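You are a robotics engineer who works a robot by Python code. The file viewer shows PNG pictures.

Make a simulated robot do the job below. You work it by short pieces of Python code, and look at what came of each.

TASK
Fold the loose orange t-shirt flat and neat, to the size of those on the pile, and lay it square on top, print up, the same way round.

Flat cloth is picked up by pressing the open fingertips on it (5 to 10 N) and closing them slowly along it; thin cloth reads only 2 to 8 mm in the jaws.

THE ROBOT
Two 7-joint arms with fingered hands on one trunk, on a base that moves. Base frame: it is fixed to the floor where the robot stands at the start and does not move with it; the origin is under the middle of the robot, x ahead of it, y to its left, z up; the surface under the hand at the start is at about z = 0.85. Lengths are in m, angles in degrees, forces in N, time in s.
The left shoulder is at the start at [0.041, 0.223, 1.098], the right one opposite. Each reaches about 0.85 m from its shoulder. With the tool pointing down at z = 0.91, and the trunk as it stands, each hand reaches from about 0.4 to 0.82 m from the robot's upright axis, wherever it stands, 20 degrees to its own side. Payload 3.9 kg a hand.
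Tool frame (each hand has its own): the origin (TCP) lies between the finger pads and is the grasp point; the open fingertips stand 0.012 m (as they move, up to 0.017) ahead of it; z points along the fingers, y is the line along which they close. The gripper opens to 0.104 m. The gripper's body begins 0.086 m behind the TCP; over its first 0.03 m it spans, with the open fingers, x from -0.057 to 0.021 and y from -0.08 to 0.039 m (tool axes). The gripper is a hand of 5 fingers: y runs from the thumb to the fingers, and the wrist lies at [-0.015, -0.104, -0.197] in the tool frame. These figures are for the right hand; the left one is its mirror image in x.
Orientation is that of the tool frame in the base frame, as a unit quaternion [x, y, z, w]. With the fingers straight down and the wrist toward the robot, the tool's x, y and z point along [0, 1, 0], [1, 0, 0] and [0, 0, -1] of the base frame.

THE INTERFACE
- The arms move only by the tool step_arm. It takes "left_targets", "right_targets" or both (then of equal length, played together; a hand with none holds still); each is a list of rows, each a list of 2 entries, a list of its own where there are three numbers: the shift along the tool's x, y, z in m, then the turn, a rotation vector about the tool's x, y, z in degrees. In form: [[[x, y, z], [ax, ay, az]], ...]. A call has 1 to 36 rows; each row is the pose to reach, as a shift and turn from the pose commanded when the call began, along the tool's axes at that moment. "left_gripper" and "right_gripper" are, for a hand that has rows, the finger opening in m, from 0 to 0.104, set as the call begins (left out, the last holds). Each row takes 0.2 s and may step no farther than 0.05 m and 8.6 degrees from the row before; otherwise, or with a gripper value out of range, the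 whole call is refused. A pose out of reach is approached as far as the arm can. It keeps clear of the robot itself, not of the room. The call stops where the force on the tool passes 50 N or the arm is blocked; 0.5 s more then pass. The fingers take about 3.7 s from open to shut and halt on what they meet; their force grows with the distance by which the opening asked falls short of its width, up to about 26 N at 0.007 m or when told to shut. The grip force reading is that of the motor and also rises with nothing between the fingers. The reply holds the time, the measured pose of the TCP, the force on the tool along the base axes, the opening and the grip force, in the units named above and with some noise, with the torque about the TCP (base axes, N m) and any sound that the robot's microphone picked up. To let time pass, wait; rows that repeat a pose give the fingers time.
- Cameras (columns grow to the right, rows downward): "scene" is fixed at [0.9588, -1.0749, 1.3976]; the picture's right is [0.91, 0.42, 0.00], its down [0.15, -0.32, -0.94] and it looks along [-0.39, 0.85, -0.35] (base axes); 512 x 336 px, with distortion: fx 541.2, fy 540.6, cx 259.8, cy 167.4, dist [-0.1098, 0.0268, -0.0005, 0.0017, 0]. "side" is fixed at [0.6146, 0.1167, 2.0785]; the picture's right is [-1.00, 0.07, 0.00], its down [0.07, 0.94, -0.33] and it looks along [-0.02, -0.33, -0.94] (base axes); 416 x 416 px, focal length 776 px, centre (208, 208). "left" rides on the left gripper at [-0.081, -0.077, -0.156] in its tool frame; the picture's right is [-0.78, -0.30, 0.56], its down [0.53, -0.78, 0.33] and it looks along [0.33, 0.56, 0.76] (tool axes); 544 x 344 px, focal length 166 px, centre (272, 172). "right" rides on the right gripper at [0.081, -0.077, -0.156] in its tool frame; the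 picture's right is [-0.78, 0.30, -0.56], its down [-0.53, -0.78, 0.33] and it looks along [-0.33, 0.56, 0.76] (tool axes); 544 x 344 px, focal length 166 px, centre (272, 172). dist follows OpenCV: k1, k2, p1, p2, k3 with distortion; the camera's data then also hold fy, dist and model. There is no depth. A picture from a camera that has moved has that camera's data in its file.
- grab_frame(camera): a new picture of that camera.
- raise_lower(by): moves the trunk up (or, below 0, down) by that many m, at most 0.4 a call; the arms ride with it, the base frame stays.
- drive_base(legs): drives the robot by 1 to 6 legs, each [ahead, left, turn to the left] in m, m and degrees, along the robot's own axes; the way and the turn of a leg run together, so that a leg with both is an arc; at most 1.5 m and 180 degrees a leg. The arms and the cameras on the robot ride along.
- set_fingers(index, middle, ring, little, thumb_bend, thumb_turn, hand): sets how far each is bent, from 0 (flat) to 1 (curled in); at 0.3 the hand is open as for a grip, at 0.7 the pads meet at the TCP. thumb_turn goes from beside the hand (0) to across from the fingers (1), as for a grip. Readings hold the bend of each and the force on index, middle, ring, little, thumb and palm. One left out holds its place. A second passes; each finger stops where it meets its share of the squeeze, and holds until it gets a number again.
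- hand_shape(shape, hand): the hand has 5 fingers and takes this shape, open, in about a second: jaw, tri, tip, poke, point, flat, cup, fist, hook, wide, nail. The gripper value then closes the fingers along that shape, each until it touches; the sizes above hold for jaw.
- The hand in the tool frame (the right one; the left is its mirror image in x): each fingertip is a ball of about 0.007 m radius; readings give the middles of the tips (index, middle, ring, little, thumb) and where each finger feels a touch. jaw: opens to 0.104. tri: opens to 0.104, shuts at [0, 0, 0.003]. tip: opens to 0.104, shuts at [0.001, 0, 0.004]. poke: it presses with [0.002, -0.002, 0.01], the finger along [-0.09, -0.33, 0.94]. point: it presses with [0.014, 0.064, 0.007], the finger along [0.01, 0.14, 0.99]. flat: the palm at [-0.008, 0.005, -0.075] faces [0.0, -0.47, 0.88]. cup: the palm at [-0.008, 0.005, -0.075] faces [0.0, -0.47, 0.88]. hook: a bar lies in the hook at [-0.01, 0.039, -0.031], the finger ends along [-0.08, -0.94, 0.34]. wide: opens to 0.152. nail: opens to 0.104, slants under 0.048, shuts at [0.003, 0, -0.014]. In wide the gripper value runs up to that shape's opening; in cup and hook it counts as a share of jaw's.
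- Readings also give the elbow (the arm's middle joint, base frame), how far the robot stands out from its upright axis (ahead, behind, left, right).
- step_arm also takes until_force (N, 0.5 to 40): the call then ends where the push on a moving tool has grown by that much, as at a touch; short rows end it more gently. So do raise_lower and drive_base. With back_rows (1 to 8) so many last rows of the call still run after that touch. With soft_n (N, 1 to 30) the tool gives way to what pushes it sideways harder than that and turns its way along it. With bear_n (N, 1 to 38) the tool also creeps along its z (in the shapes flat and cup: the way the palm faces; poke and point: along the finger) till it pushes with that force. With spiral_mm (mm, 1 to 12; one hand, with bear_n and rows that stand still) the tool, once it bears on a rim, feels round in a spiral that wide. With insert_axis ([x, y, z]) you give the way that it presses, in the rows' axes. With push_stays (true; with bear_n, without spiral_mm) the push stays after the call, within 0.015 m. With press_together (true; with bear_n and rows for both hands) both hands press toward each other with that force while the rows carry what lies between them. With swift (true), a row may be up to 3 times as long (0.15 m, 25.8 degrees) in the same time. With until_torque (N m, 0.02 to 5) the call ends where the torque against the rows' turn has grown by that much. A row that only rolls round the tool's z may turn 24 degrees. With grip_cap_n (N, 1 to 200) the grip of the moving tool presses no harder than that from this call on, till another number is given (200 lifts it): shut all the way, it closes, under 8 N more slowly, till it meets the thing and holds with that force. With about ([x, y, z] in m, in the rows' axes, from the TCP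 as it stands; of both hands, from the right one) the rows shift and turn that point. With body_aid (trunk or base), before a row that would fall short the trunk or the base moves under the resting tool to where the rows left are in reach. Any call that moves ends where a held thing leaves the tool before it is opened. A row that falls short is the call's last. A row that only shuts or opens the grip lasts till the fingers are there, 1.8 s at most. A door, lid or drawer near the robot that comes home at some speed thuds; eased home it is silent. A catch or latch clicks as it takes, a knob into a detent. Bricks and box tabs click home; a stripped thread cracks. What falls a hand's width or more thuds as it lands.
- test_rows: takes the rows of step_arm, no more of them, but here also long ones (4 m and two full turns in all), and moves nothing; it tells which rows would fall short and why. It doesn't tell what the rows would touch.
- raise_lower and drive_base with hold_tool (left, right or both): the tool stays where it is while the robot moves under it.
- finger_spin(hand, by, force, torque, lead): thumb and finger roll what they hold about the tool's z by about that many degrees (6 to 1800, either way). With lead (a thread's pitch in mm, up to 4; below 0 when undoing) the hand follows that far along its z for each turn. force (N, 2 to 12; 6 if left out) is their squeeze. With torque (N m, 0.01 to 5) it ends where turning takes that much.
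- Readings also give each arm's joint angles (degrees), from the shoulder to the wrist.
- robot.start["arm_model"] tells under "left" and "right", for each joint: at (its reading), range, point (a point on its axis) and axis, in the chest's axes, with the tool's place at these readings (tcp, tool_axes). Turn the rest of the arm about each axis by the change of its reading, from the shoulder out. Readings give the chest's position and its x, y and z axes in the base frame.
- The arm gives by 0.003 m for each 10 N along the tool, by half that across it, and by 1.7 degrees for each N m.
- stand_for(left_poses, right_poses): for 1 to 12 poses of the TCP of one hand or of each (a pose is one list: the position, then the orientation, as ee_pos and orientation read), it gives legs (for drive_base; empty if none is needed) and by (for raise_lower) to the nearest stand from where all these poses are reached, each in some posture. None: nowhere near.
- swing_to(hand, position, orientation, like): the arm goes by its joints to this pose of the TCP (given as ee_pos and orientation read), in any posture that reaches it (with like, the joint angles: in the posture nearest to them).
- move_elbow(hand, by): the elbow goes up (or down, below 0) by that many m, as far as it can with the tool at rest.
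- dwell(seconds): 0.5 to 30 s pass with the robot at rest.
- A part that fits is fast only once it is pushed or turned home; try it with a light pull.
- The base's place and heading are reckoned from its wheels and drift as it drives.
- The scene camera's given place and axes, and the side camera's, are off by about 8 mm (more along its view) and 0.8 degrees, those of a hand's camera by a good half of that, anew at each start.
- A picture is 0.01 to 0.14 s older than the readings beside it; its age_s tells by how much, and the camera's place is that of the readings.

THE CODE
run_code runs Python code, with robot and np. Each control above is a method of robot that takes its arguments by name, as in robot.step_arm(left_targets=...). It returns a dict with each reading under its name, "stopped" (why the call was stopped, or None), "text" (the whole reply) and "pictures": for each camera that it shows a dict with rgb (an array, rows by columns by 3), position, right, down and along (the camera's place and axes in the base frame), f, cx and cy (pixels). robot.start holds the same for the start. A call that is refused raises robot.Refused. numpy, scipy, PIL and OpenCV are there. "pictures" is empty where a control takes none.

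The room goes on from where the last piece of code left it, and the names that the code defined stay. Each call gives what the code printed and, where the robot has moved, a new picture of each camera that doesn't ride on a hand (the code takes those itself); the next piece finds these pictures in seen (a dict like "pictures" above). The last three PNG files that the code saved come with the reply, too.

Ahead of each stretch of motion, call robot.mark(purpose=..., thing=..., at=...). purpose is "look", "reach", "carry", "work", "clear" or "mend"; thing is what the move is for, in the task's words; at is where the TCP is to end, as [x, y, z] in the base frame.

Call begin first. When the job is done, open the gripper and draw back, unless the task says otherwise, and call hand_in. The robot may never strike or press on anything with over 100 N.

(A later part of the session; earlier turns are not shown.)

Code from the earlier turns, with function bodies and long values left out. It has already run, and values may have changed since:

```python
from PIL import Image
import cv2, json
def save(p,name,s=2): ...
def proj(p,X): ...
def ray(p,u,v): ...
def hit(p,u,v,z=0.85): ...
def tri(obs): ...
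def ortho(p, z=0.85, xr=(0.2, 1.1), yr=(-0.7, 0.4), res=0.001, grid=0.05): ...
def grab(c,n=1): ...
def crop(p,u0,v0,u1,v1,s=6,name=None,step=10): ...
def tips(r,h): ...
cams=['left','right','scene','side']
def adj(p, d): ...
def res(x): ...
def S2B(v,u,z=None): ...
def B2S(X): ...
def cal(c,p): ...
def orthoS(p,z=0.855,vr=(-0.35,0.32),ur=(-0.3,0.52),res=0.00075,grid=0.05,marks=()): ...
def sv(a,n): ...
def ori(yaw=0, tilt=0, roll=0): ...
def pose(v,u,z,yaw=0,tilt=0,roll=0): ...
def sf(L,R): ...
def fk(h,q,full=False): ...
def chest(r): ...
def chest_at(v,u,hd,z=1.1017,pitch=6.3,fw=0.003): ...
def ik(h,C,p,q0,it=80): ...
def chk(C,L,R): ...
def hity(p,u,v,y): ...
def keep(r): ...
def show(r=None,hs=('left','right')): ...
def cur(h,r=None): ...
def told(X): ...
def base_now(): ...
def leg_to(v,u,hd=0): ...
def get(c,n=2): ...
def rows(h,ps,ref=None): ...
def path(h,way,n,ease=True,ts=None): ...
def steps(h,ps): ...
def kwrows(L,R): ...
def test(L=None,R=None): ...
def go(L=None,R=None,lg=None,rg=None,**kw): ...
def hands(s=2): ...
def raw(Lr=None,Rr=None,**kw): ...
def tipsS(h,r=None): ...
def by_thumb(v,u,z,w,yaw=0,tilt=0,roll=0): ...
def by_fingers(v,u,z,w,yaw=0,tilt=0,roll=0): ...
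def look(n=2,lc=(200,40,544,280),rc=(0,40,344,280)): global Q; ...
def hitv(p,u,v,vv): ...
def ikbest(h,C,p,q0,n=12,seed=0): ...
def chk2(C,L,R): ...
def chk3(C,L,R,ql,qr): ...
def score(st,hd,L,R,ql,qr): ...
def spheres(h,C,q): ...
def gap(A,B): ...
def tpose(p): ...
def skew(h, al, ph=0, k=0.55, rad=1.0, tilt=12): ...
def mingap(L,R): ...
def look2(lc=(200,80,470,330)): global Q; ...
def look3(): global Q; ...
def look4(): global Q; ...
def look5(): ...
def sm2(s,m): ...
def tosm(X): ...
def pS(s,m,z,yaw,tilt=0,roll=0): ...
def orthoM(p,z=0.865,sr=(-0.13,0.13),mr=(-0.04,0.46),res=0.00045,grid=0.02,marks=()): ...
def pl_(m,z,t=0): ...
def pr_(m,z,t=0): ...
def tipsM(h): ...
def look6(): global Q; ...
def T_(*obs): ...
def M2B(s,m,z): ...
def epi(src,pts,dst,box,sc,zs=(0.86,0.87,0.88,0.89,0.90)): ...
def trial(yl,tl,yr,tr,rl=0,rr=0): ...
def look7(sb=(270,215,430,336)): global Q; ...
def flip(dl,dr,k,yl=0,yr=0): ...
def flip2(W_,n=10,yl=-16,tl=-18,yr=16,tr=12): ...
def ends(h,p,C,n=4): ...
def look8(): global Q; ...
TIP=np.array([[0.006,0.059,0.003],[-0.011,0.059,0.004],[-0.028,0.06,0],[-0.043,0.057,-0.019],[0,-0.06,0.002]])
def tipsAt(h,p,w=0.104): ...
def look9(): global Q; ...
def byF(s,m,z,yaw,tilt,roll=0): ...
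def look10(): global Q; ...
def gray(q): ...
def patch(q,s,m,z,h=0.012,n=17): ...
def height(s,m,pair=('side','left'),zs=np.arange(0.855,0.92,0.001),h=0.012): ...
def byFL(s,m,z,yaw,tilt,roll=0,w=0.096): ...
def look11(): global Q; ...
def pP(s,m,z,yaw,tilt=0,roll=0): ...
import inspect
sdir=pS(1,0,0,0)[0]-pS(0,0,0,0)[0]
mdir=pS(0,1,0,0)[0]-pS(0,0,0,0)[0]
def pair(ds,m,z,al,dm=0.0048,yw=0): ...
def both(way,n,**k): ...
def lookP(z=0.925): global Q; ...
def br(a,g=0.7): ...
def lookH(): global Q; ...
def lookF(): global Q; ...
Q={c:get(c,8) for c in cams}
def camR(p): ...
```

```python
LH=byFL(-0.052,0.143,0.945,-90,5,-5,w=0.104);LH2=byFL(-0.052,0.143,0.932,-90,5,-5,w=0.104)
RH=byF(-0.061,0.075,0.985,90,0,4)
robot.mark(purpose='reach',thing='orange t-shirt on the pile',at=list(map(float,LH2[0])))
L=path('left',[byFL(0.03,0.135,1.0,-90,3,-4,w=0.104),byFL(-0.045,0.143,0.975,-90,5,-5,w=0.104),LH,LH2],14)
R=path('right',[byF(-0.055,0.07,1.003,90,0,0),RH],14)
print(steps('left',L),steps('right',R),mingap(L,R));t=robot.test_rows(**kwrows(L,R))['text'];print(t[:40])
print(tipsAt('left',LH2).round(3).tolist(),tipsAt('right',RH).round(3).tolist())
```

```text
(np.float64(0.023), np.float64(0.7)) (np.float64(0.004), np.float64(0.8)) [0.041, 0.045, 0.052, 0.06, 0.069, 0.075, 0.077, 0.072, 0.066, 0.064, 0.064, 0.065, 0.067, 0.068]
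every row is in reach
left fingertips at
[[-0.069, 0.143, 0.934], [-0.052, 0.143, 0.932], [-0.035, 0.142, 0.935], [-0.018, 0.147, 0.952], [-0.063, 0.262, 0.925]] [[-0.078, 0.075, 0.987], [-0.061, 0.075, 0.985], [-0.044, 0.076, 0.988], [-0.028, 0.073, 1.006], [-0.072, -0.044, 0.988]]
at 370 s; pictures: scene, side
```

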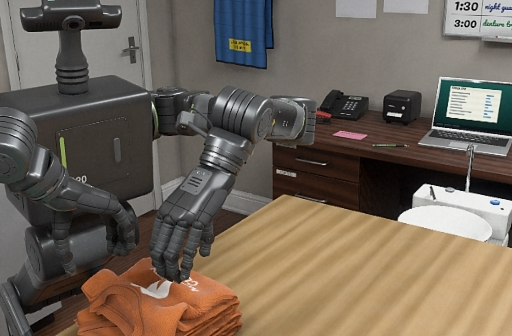

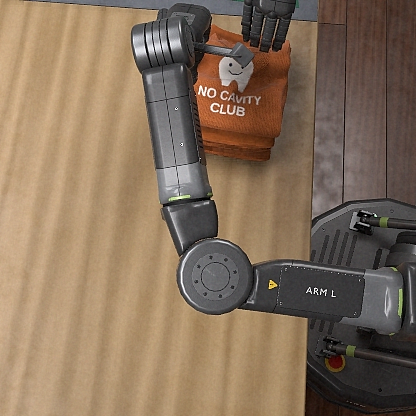

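```python
r=go(L,R,lg=0.104,rg=0.104)
def toolshift(h,ds,dm,dz=0):
    return list(map(float,cur(h)[1].T@(sdir*ds+mdir*dm+np.array([0,0,dz]))))
robot.mark(purpose='work',thing='orange t-shirt on the pile',at=list(map(float,cur('left')[0]+0.012*mdir)))
d=np.array(toolshift('left',0.001,0.012))
Lr=[[list(d*f),[0,0,0]] for f in(0,0,0,0.1,0.35,0.65,0.9,1,1)]
r=raw(Lr,None,bear_n=6,push_stays=True)
lookF()
```

```text
t 373.2 stopped None
left vuz [-0.2202 -0.0177  0.9314] y [-0.08 -0.99  0.08] z [-0.1  -0.08 -0.99] F [0.0, 0.0, 0.4] open 0.0992 grip 0.1 ff [0.0, 0.1, 0.0, 0.0, 0.0, 0.0] q [88.0, 40.1, -76.4, 119.4, 96.0, -58.8, -3.5]
right vuz [-0.2445 -0.2025  0.9891] y [ 0.09  1.   -0.  ] z [-0.06  0.   -1.  ] F [0.0, 0.0, 0.1] open 0.1 grip 0.1 ff [0.0, 0.1, 0.0, 0.1, 0.0, 0.0] q [116.4, 59.2, -99.1, 109.2, 132.7, -72.7, -50.5]
left joints allow a turn about the tool's z of: [180.0, -200.0]
right joints allow a turn about the tool's z of: [220.0, -140.0]
t 375.7 stopped None
left vuz [-0.2196 -0.0085  0.9246] y [-0.09 -0.99  0.11] z [-0.09 -0.1  -0.99] F [-0.7, -3.1, 5.8] open 0.0964 grip 0.0 ff [0.1, 0.1, 0.1, 0.0, 0.0, 0.1] q [86.1, 42.5, -76.0, 120.6, 95.9, -57.4, -5.8]
right vuz [-0.2453 -0.2024  0.9889] y [ 0.09  1.   -0.  ] z [-0.06  0.   -1.  ] F [-0.1, 0.2, 0.0] open 0.1 grip 0.1 ff [0.0, 0.1, 0.0, 0.1, 0.0, 0.0] q [116.4, 59.1, -99.1, 109.3, 132.6, -72.6, -50.5]
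left [-0.0628  0.2111  0.9246] [[-0.07, 0.154, 0.929], [-0.052, 0.15, 0.926], [-0.035, 0.152, 0.93], [-0.019, 0.156, 0.947], [-0.063, 0.27, 0.917]] [0.561, 0.038, 1.058]
right [-0.0715  0.0156  0.9889] [[-0.078, 0.074, 0.986], [-0.061, 0.075, 0.984], [-0.044, 0.076, 0.987], [-0.027, 0.073, 1.005], [-0.071, -0.044, 0.988]] [0.14, -0.789, 1.159]
at 381 s; pictures: scene, side, a.png, b.png, c.png
```

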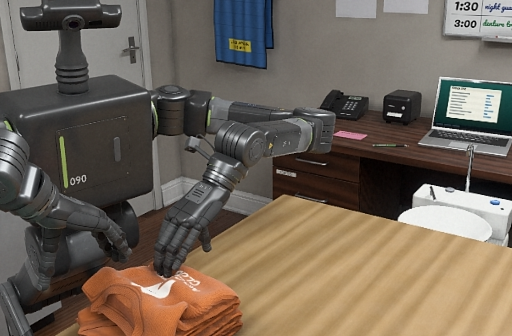

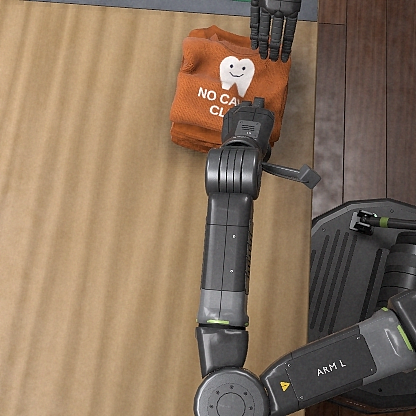

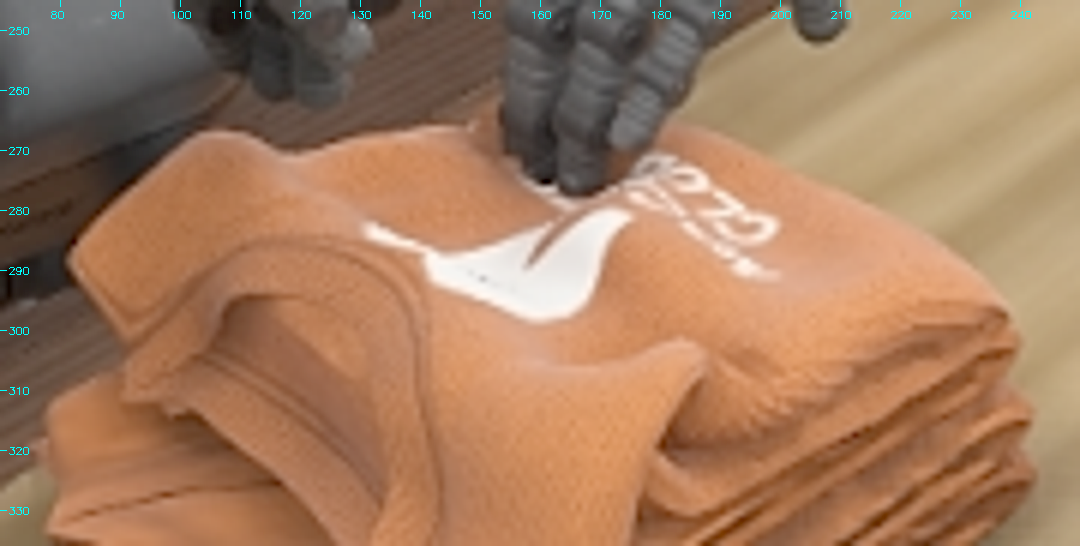

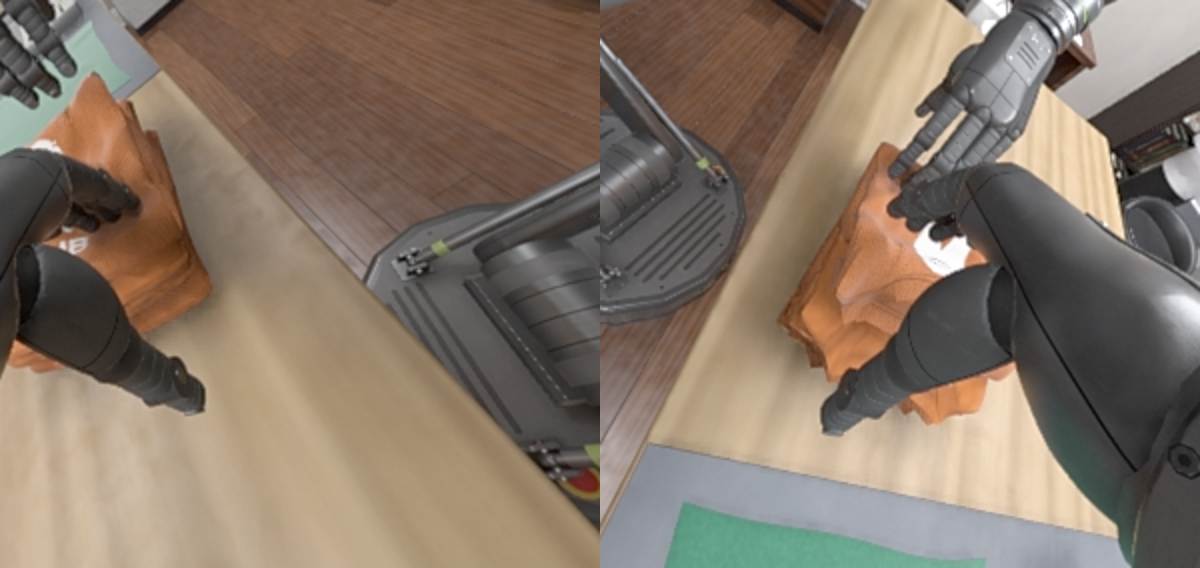

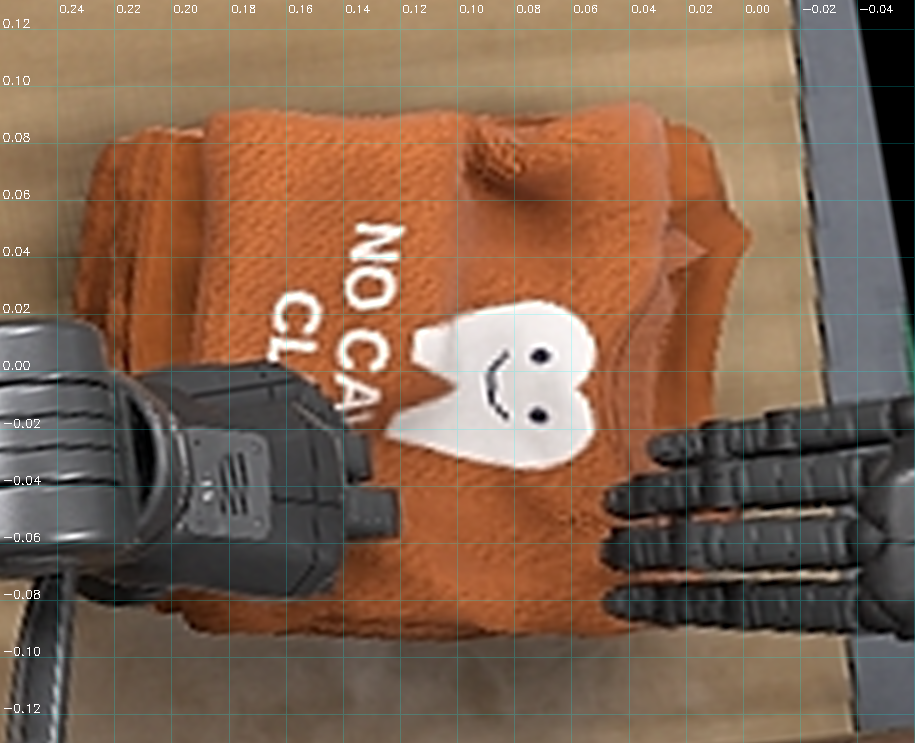

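```python
robot.mark(purpose='work',thing='near shoulder of the orange t-shirt',at=list(map(float,byF(-0.061,0.01,0.928,90,0,4)[0])))
R=path('right',[byF(-0.061,0.09,0.968,90,0,4),byF(-0.061,0.087,0.952,90,0,4),byF(-0.061,0.072,0.935,90,0,4),byF(-0.061,0.055,0.930,90,0,4)],11)
print(steps('right',R),mingap(None,R));t=robot.test_rows(**kwrows(None,R))['text'];print(t[:40])
if t.startswith('every row') and min(mingap(None,R))>0.03:
    r=go(None,R)
    lookF()
    sv(br(crop(Q['right'],170,110,340,300,6,step=10)),'b.png')
```

```text
(np.float64(0.009), np.float64(0.1)) [0.074, 0.067, 0.061, 0.059, 0.058, 0.06, 0.064, 0.071, 0.077, 0.083, 0.087]
every row is in reach
right fingertips a
t 384.3 stopped None
left vuz [-0.2198 -0.007   0.9255] y [-0.08 -0.99  0.1 ] z [-0.09 -0.1  -0.99] F [0.0, -2.2, 5.5] open 0.1012 grip 0.1 ff [0.1, 0.1, 0.0, 0.1, 0.0, 0.1] q [86.1, 42.6, -75.9, 120.6, 95.9, -57.6, -5.6]
right vuz [-0.2474 -0.2196  0.9368] y [0.08 1.   0.01] z [-0.06  0.02 -1.  ] F [0.8, 3.5, 3.3] open 0.1 grip 0.1 ff [0.0, 0.1, 0.0, 0.0, 0.0, 0.0] q [110.6, 62.3, -101.7, 109.7, 129.8, -69.1, -56.9]
right joints allow a turn about the tool's z of: [220.0, -140.0]
left [-0.0631  0.2126  0.9255] [[-0.069, 0.162, 0.927], [-0.054, 0.154, 0.927], [-0.035, 0.154, 0.93], [-0.019, 0.158, 0.948], [-0.064, 0.271, 0.918]] [0.56, 0.038, 1.059]
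right [-0.0721 -0.0017  0.9368] [[-0.079, 0.058, 0.935], [-0.062, 0.06, 0.934], [-0.046, 0.059, 0.935], [-0.028, 0.056, 0.954], [-0.072, -0.061, 0.935]] [0.128, -0.795, 1.136]
at 385 s; pictures: scene, side, a.png, c.png, b.png
```

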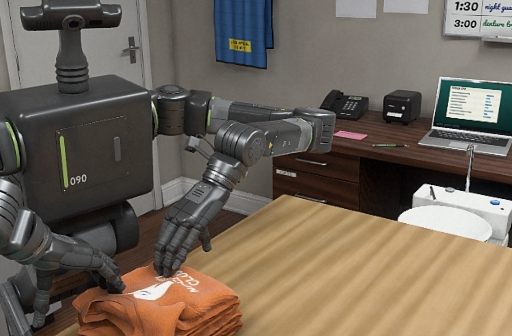

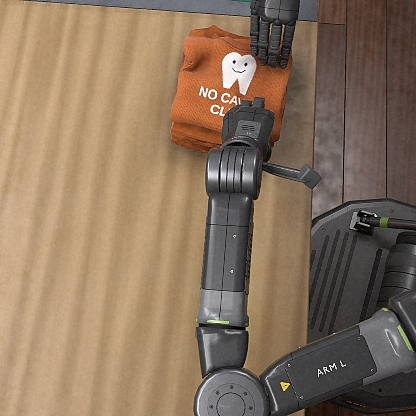

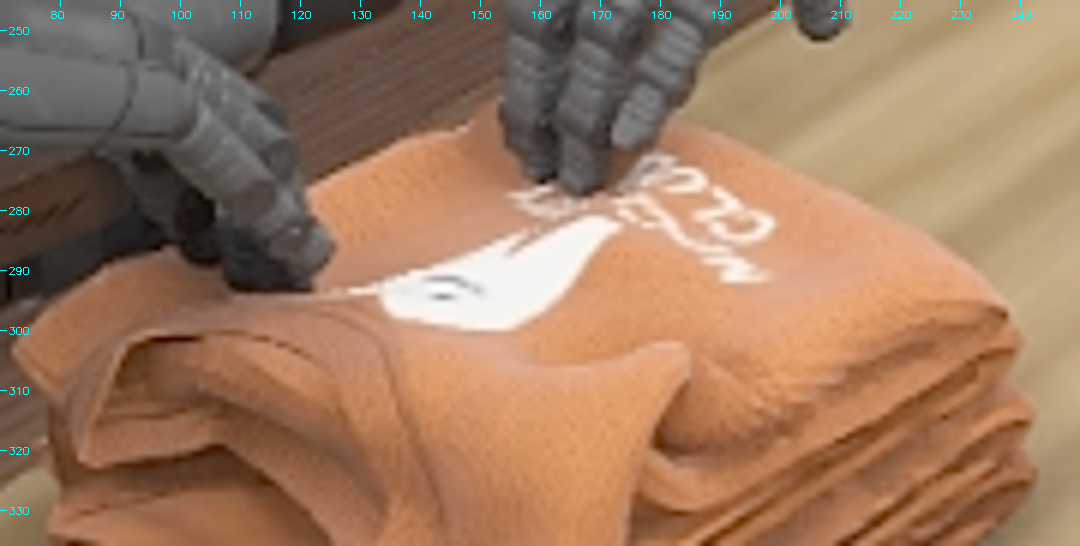

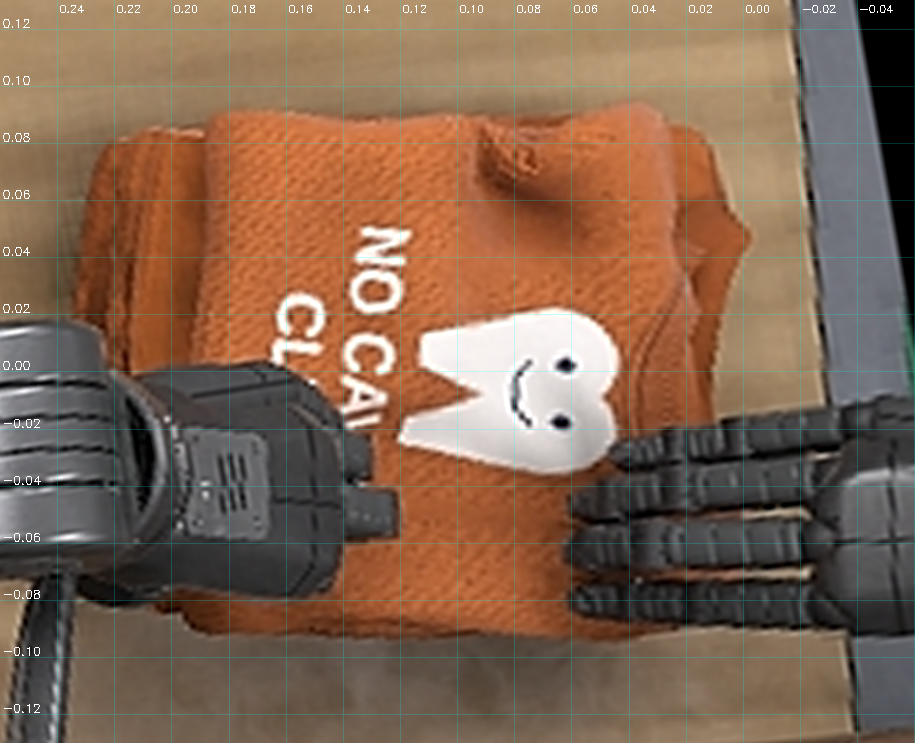

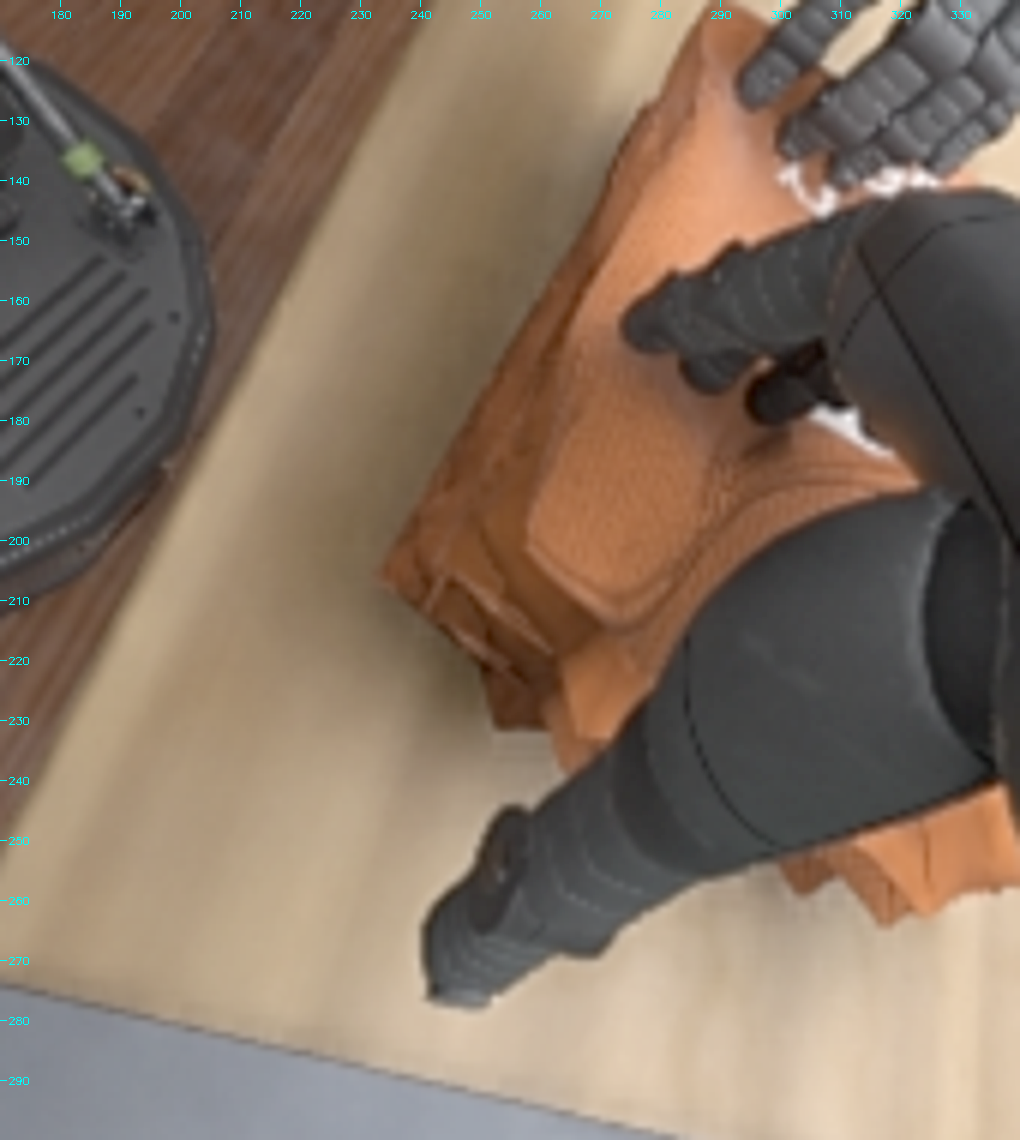

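```python
sv(cv2.resize(Q['left']['rgb'],None,fx=2,fy=2,interpolation=cv2.INTER_CUBIC),'a.png')
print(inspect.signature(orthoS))
sv(orthoS(Q['left'],0.851,(-0.4,0.2),(-0.9,-0.1),0.001,0.05),'b.png')
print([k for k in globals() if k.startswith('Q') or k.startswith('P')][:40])
```

```text
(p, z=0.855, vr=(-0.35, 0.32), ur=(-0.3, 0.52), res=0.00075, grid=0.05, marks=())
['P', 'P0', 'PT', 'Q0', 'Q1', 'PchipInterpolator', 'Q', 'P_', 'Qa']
at 385 s; pictures: a.png, b.png
```

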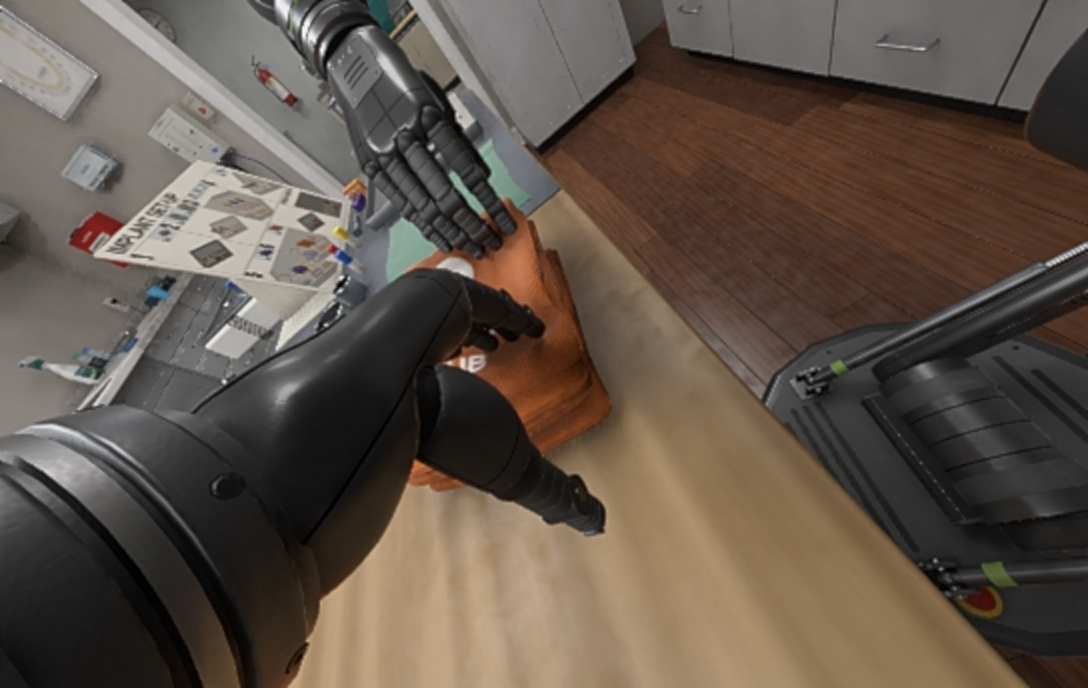

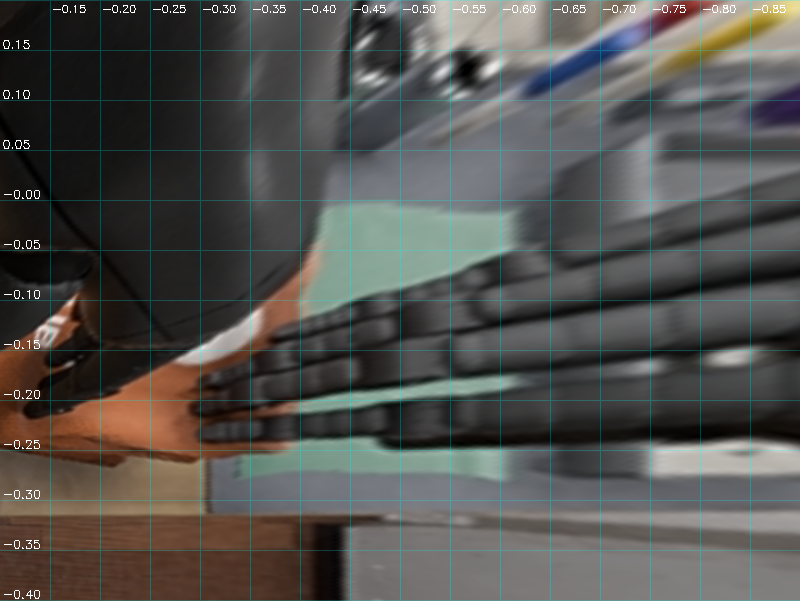

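```python
robot.mark(purpose='mend',thing='hem of the orange t-shirt',at=list(map(float,pS(-0.07,-0.13,0.93,90)[0])))
R=path('right',[byF(-0.061,0.058,0.955,90,0,4),byF(-0.061,0.02,0.98,90,5,3),byF(-0.061,-0.07,0.975,90,12,0)],12)
print(steps('right',R),mingap(None,R));t=robot.test_rows(**kwrows(None,R))['text'];print(t[:40]);print(tipsAt('right',R[-1]).round(3).tolist())
if t.startswith('every row'):
    r=go(None,R)
    r=keep(robot.hand_shape(shape='flat',hand='right'));show(r)
    print(r['right_fingertips'],r['right_bend'])
    lookF()
    sv(br(crop(Q['right'],200,60,400,240,6,step=10)),'b.png')
```

```text
(np.float64(0.019), np.float64(1.9)) [0.088, 0.089, 0.094, 0.11, 0.131, 0.147, 0.164, 0.179, 0.194, 0.208, 0.219, 0.228]
every row is in reach
right fingertips a
[[-0.078, -0.07, 0.976], [-0.061, -0.07, 0.975], [-0.044, -0.07, 0.979], [-0.029, -0.077, 0.997], [-0.072, -0.187, 0.952]]
t 387.9 stopped None
left vuz [-0.2198 -0.0074  0.9257] y [-0.08 -0.99  0.1 ] z [-0.09 -0.1  -0.99] F [0.6, -0.2, 6.0] open 0.1012 grip 0.0 ff [0.0, 0.1, 0.1, 0.0, 0.0, 0.1] q [86.1, 42.7, -75.9, 120.6, 95.9, -57.6, -5.7]
right vuz [-0.2594 -0.348   0.9666] y [0.09 0.98 0.19] z [ 0.01  0.19 -0.98] F [0.4, -0.2, -0.4] open 0.0996 grip 0.0 ff [0.0, 0.0, 0.1, 0.0, 0.1, 0.0] q [109.4, 74.8, -98.7, 92.9, 141.0, -85.1, -79.9]
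right joints allow a turn about the tool's z of: [230.0, -110.0]
t 388.8 stopped None
left vuz [-0.2198 -0.0074  0.9257] y [-0.08 -0.99  0.1 ] z [-0.09 -0.1  -0.99] F [0.3, -0.2, 6.0] open 0.1016 grip 0.1 ff [0.0, 0.0, 0.0, 0.0, 0.0, 0.0] q [86.1, 42.7, -75.9, 120.6, 95.9, -57.6, -5.7]
right vuz [-0.2595 -0.3479  0.9668] y [0.09 0.98 0.19] z [ 0.01  0.19 -0.98] F [0.3, -0.2, -0.3] open 0.0 grip 0.0 ff [0.0, 0.0, 0.0, 0.1, 0.0, 0.0] q [109.4, 74.8, -98.7, 92.9, 141.0, -85.1, -79.8]
[[0.0119, 0.0933, -0.0204], [-0.01, 0.1018, -0.015], [-0.032, 0.094, -0.0199], [-0.053, 0.0738, -0.0334], [0.0476, 0.0526, -0.0461]] [0.02, 0.03, 0.03, 0.03, 0.33, 0.15]
left [-0.0631  0.2121  0.9257] [[-0.069, 0.162, 0.927], [-0.054, 0.154, 0.927], [-0.036, 0.152, 0.928], [-0.019, 0.157, 0.948], [-0.064, 0.271, 0.918]] [0.56, 0.039, 1.059]
right [-0.0729 -0.1305  0.9668] [[-0.084, -0.043, 1.005], [-0.062, -0.034, 1.001], [-0.04, -0.042, 1.004], [-0.019, -0.065, 1.013], [-0.12, -0.088, 1.022]] [0.059, -0.799, 1.12]
at 389 s; pictures: scene, side, a.png, c.png, b.png
```

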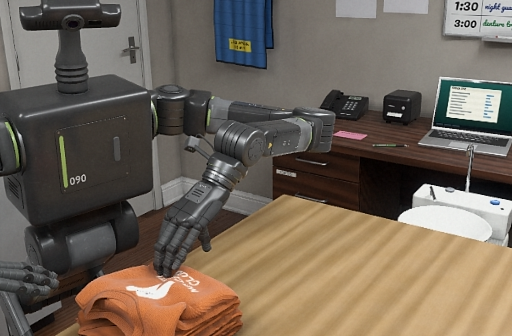

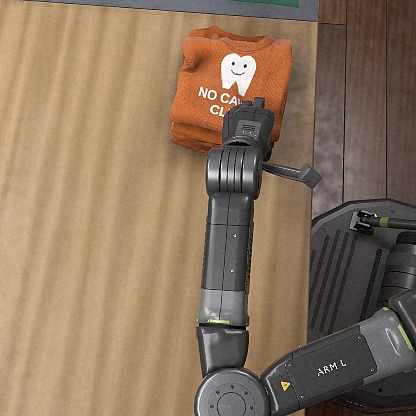

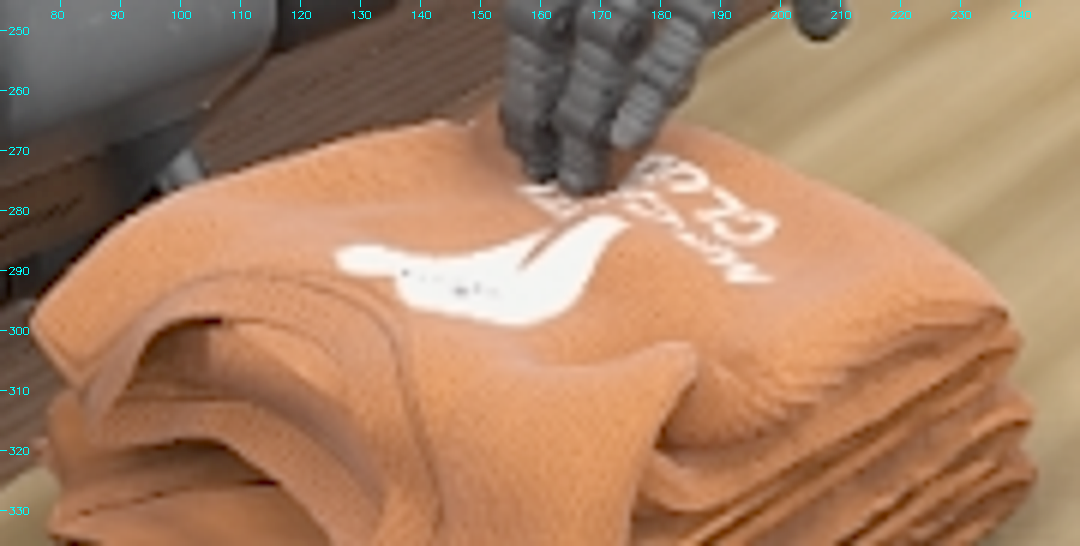

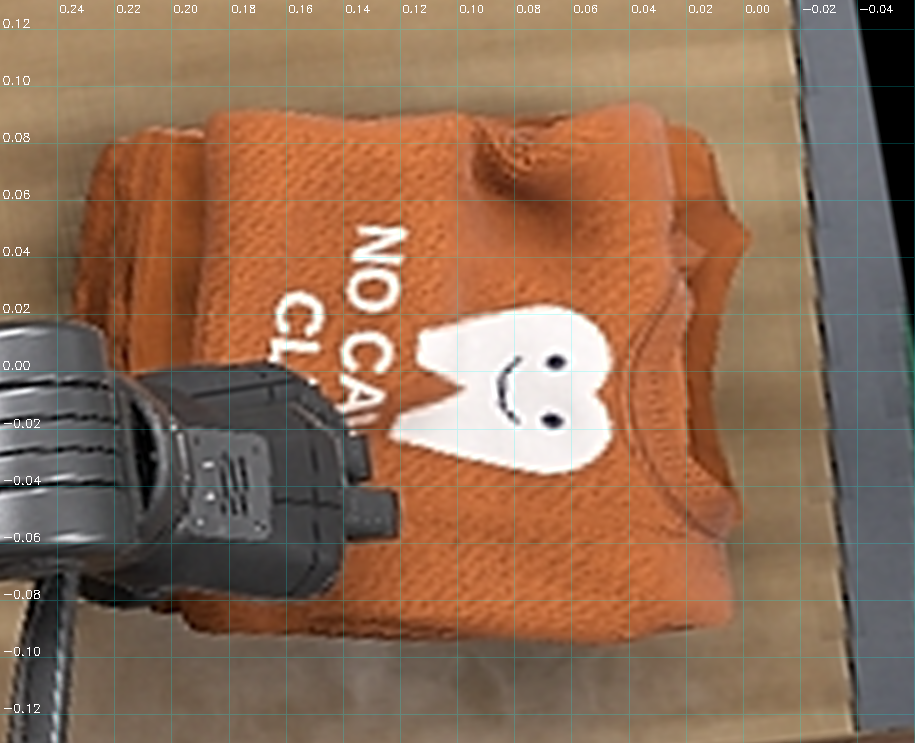

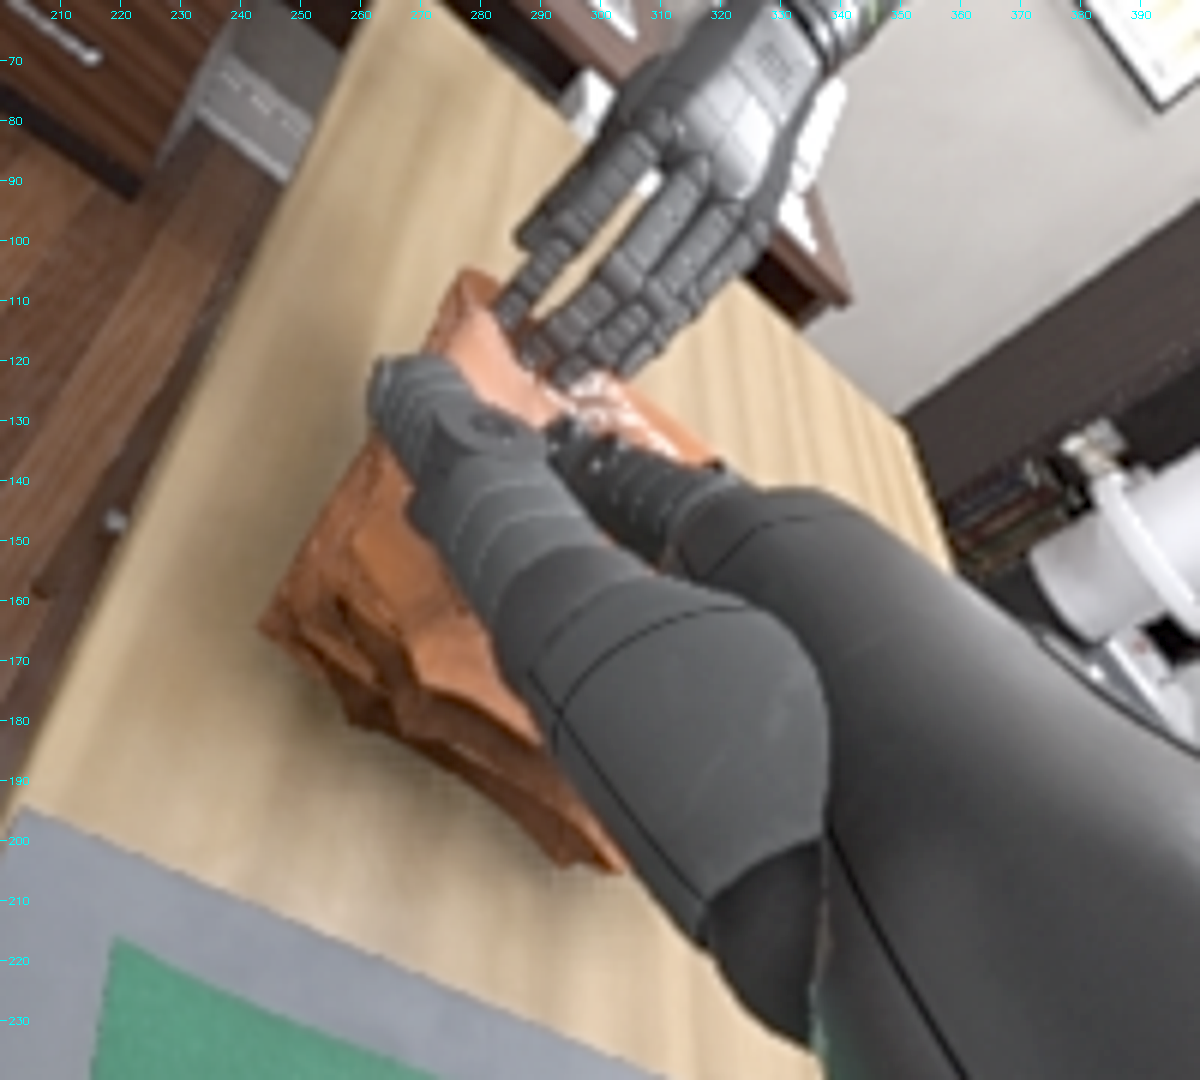

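```python
r=keep(robot.set_fingers(thumb_bend=0.3,thumb_turn=1.0,hand='right'));print(r['right_fingertips'],r['right_bend'])
FT=np.array(r['right_fingertips'])
def byT(s,m,z,yaw,tilt,roll=0,t=None):
    t=FT[1] if t is None else t
    R_=pS(0,0,0,yaw,tilt,roll)[1];return (M2B(s,m,z)-R_@t,R_)
def tipsP(p,T=None): return np.array([tosm(p[0]+p[1]@t) for t in (FT if T is None else T)]).round(3).tolist()
P1=byT(-0.055,-0.045,0.93,90,12,0);print(tipsP(P1),camR(P1))
R=path('right',[P1],8);t=robot.test_rows(**kwrows(None,R))['text'];print(t[:300])
if t.startswith('every row') and min(k[2] for k in tipsP(P1))>0.872:
    r=go(None,R)
    lookF()
    sv(br(crop(Q['right'],230,70,370,200,8,step=10)),'b.png')
```

```text
[[0.0118, 0.0928, -0.0207], [-0.0111, 0.1064, -0.0194], [-0.0327, 0.0969, -0.0234], [-0.0549, 0.0745, -0.0346], [0.076, -0.0245, -0.0203]] [0.01, 0.0, 0.0, 0.0, 0.32, 0.38]
[[-0.078, -0.059, 0.928], [-0.055, -0.045, 0.93], [-0.033, -0.055, 0.932], [-0.011, -0.079, 0.938], [-0.142, -0.173, 0.904]] [-0.1471 -0.2528  1.0255]
every row is in reach
right fingertips at the last pose, as now bent (base frame): [[0.393, -0.631, 0.929], [0.417, -0.624, 0.93], [0.436, -0.639, 0.933], [0.452, -0.668, 0.939], [0.301, -0.727, 0.903]]
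t 393.1 stopped None
left vuz [-0.2199 -0.0075  0.9256] y [-0.08 -0.99  0.1 ] z [-0.09 -0.1  -0.99] F [0.1, -0.4, 6.1] open 0.1008 grip 0.1 ff [0.1, 0.0, 0.0, 0.1, 0.0, 0.0] q [86.1, 42.7, -75.9, 120.6, 95.9, -57.6, -5.6]
right vuz [-0.2532 -0.3622  0.8893] y [0.09 0.97 0.21] z [ 0.02  0.21 -0.98] F [0.1, -0.3, -0.1] open 0.14 grip 0.1 ff [0.1, 0.1, 0.1, 0.0, 0.1, 0.0] q [99.0, 74.0, -100.1, 89.0, 140.4, -79.6, -91.0]
right joints allow a turn about the tool's z of: [230.0, -110.0]
left [-0.0632  0.212   0.9256] [[-0.069, 0.162, 0.927], [-0.054, 0.153, 0.927], [-0.036, 0.152, 0.928], [-0.019, 0.157, 0.948], [-0.064, 0.27, 0.918]] [0.56, 0.039, 1.059]
right [-0.0655 -0.1443  0.8893] [[-0.077, -0.056, 0.93], [-0.054, -0.044, 0.93], [-0.032, -0.054, 0.932], [-0.011, -0.078, 0.939], [-0.066, -0.203, 0.875]] [0.065, -0.8, 1.1]
at 393 s; pictures: scene, side, a.png, c.png, b.png
```

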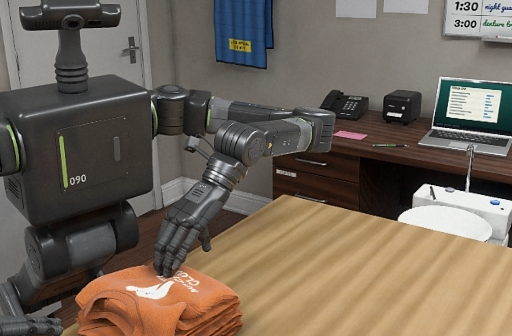

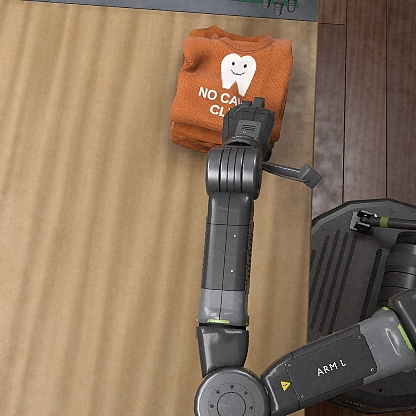

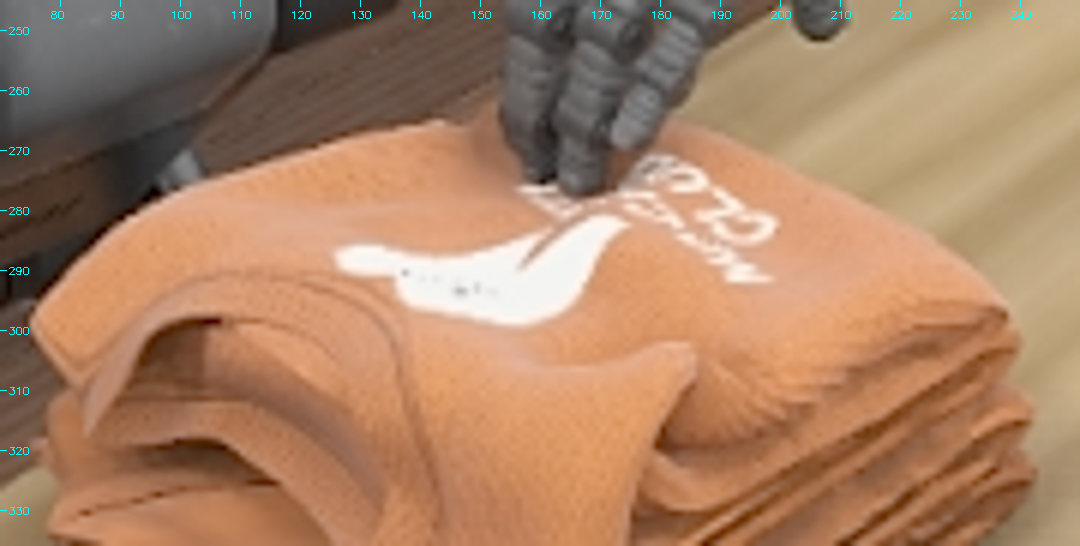

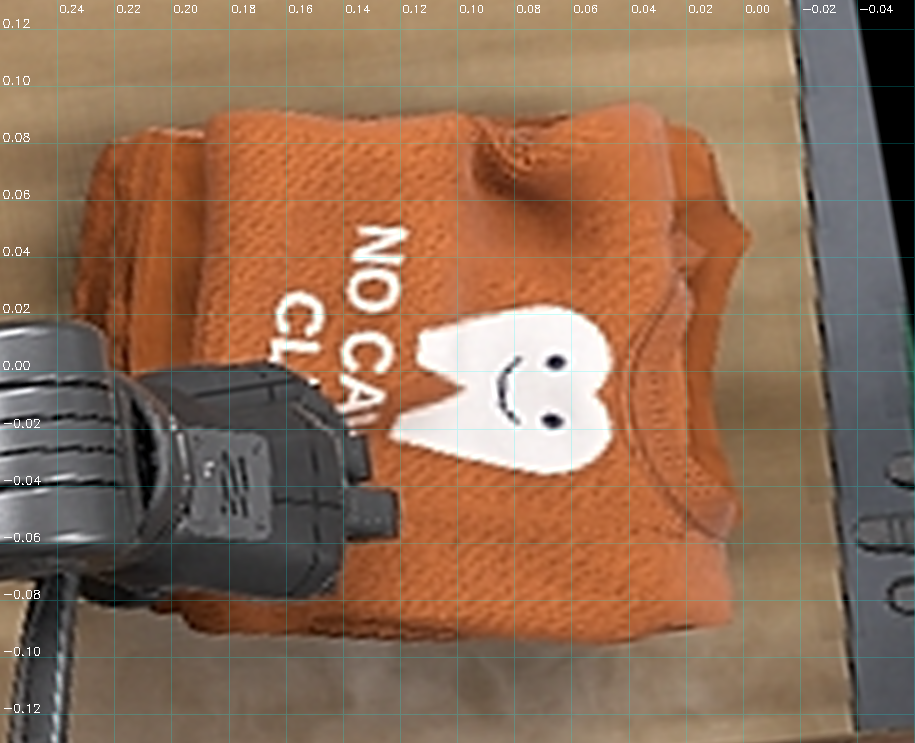

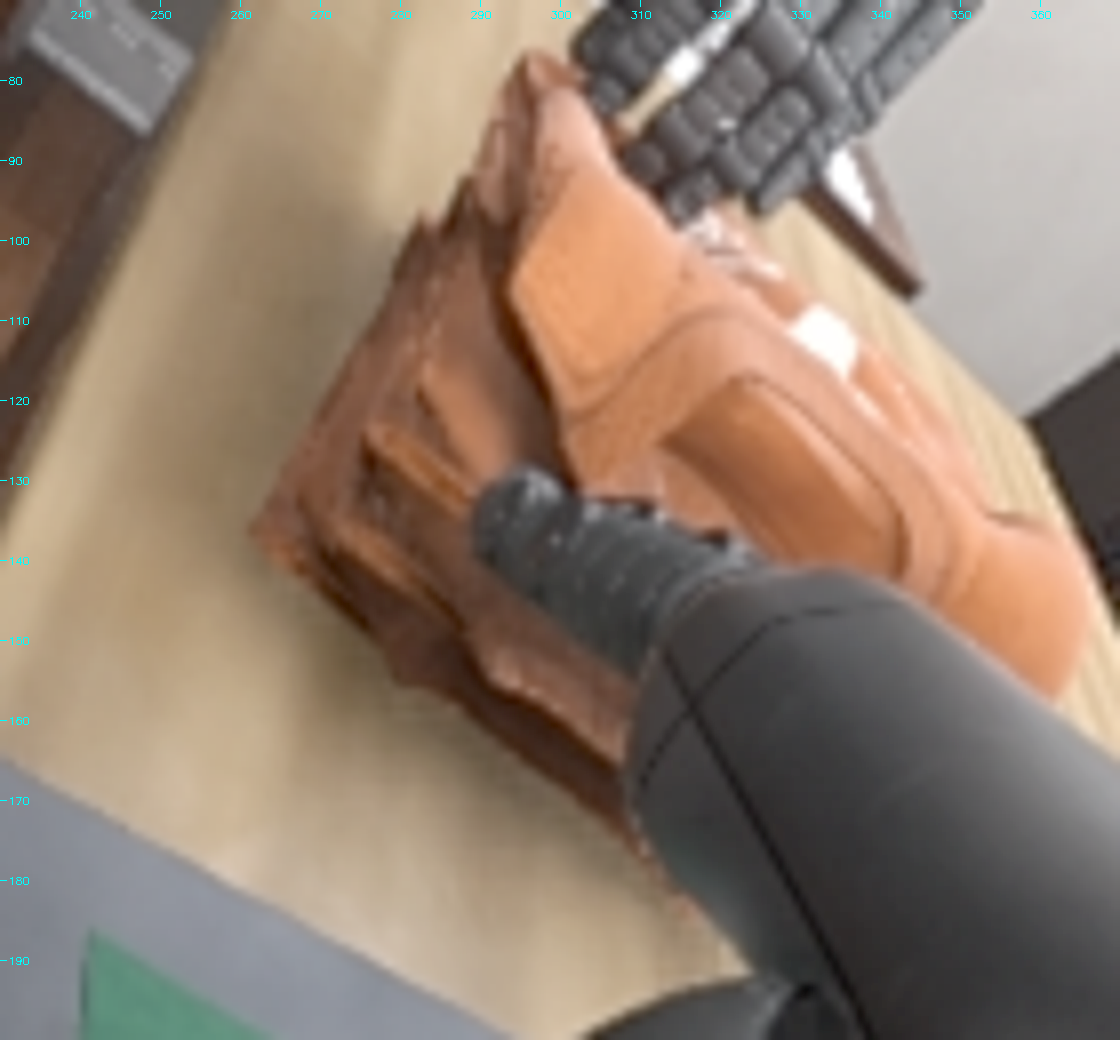

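```python
Q['right']=get('right',16)
def ann(p,u0,v0,u1,v1,s,pts,g=0.55):
    a=np.array(Image.fromarray(p['rgb']).crop((u0,v0,u1,v1)).resize(((u1-u0)*s,(v1-v0)*s),Image.LANCZOS));a=np.ascontiguousarray(br(a,g))
    for k in pts:
        uv=proj(p,M2B(*k)[None])[0];x,y=int((uv[0]-u0)*s),int((uv[1]-v0)*s)
        cv2.circle(a,(x,y),2,(0,255,255),-1);cv2.putText(a,'%.2f'%k[1],(x-38,y+3),0,0.4,(0,255,255),1)
    return a
pts=[(-0.087,m,0.908) for m in(0.0,0.02,0.04,0.06,0.08,0.1,0.14,0.2)]
sv(np.hstack([ann(Q['right'],275,72,320,137,13,pts),ann(Q['right'],275,72,320,137,13,[])]),'a.png')
for nm,obs in [('near shoulder',[('scene',75,298),('right',293.5,106)]),('near collar pt',[('scene',85,318),('right',303,132)]),('collar front',[('scene',110,290),('right',323,110)])]:
    print(nm,end=' ');T_(*obs)
```

```text
near shoulder [-0.0877  0.009   0.9333] [[0.0, 1.1], [0.4, -1.1]]
near collar pt [-0.0503 -0.0013  0.9176] [[-0.2, 2.1], [0.7, -1.8]]
collar front [-0.0389  0.0414  0.9508] [[0.1, 1.5], [0.5, -1.3]]
at 393 s; pictures: a.png
```

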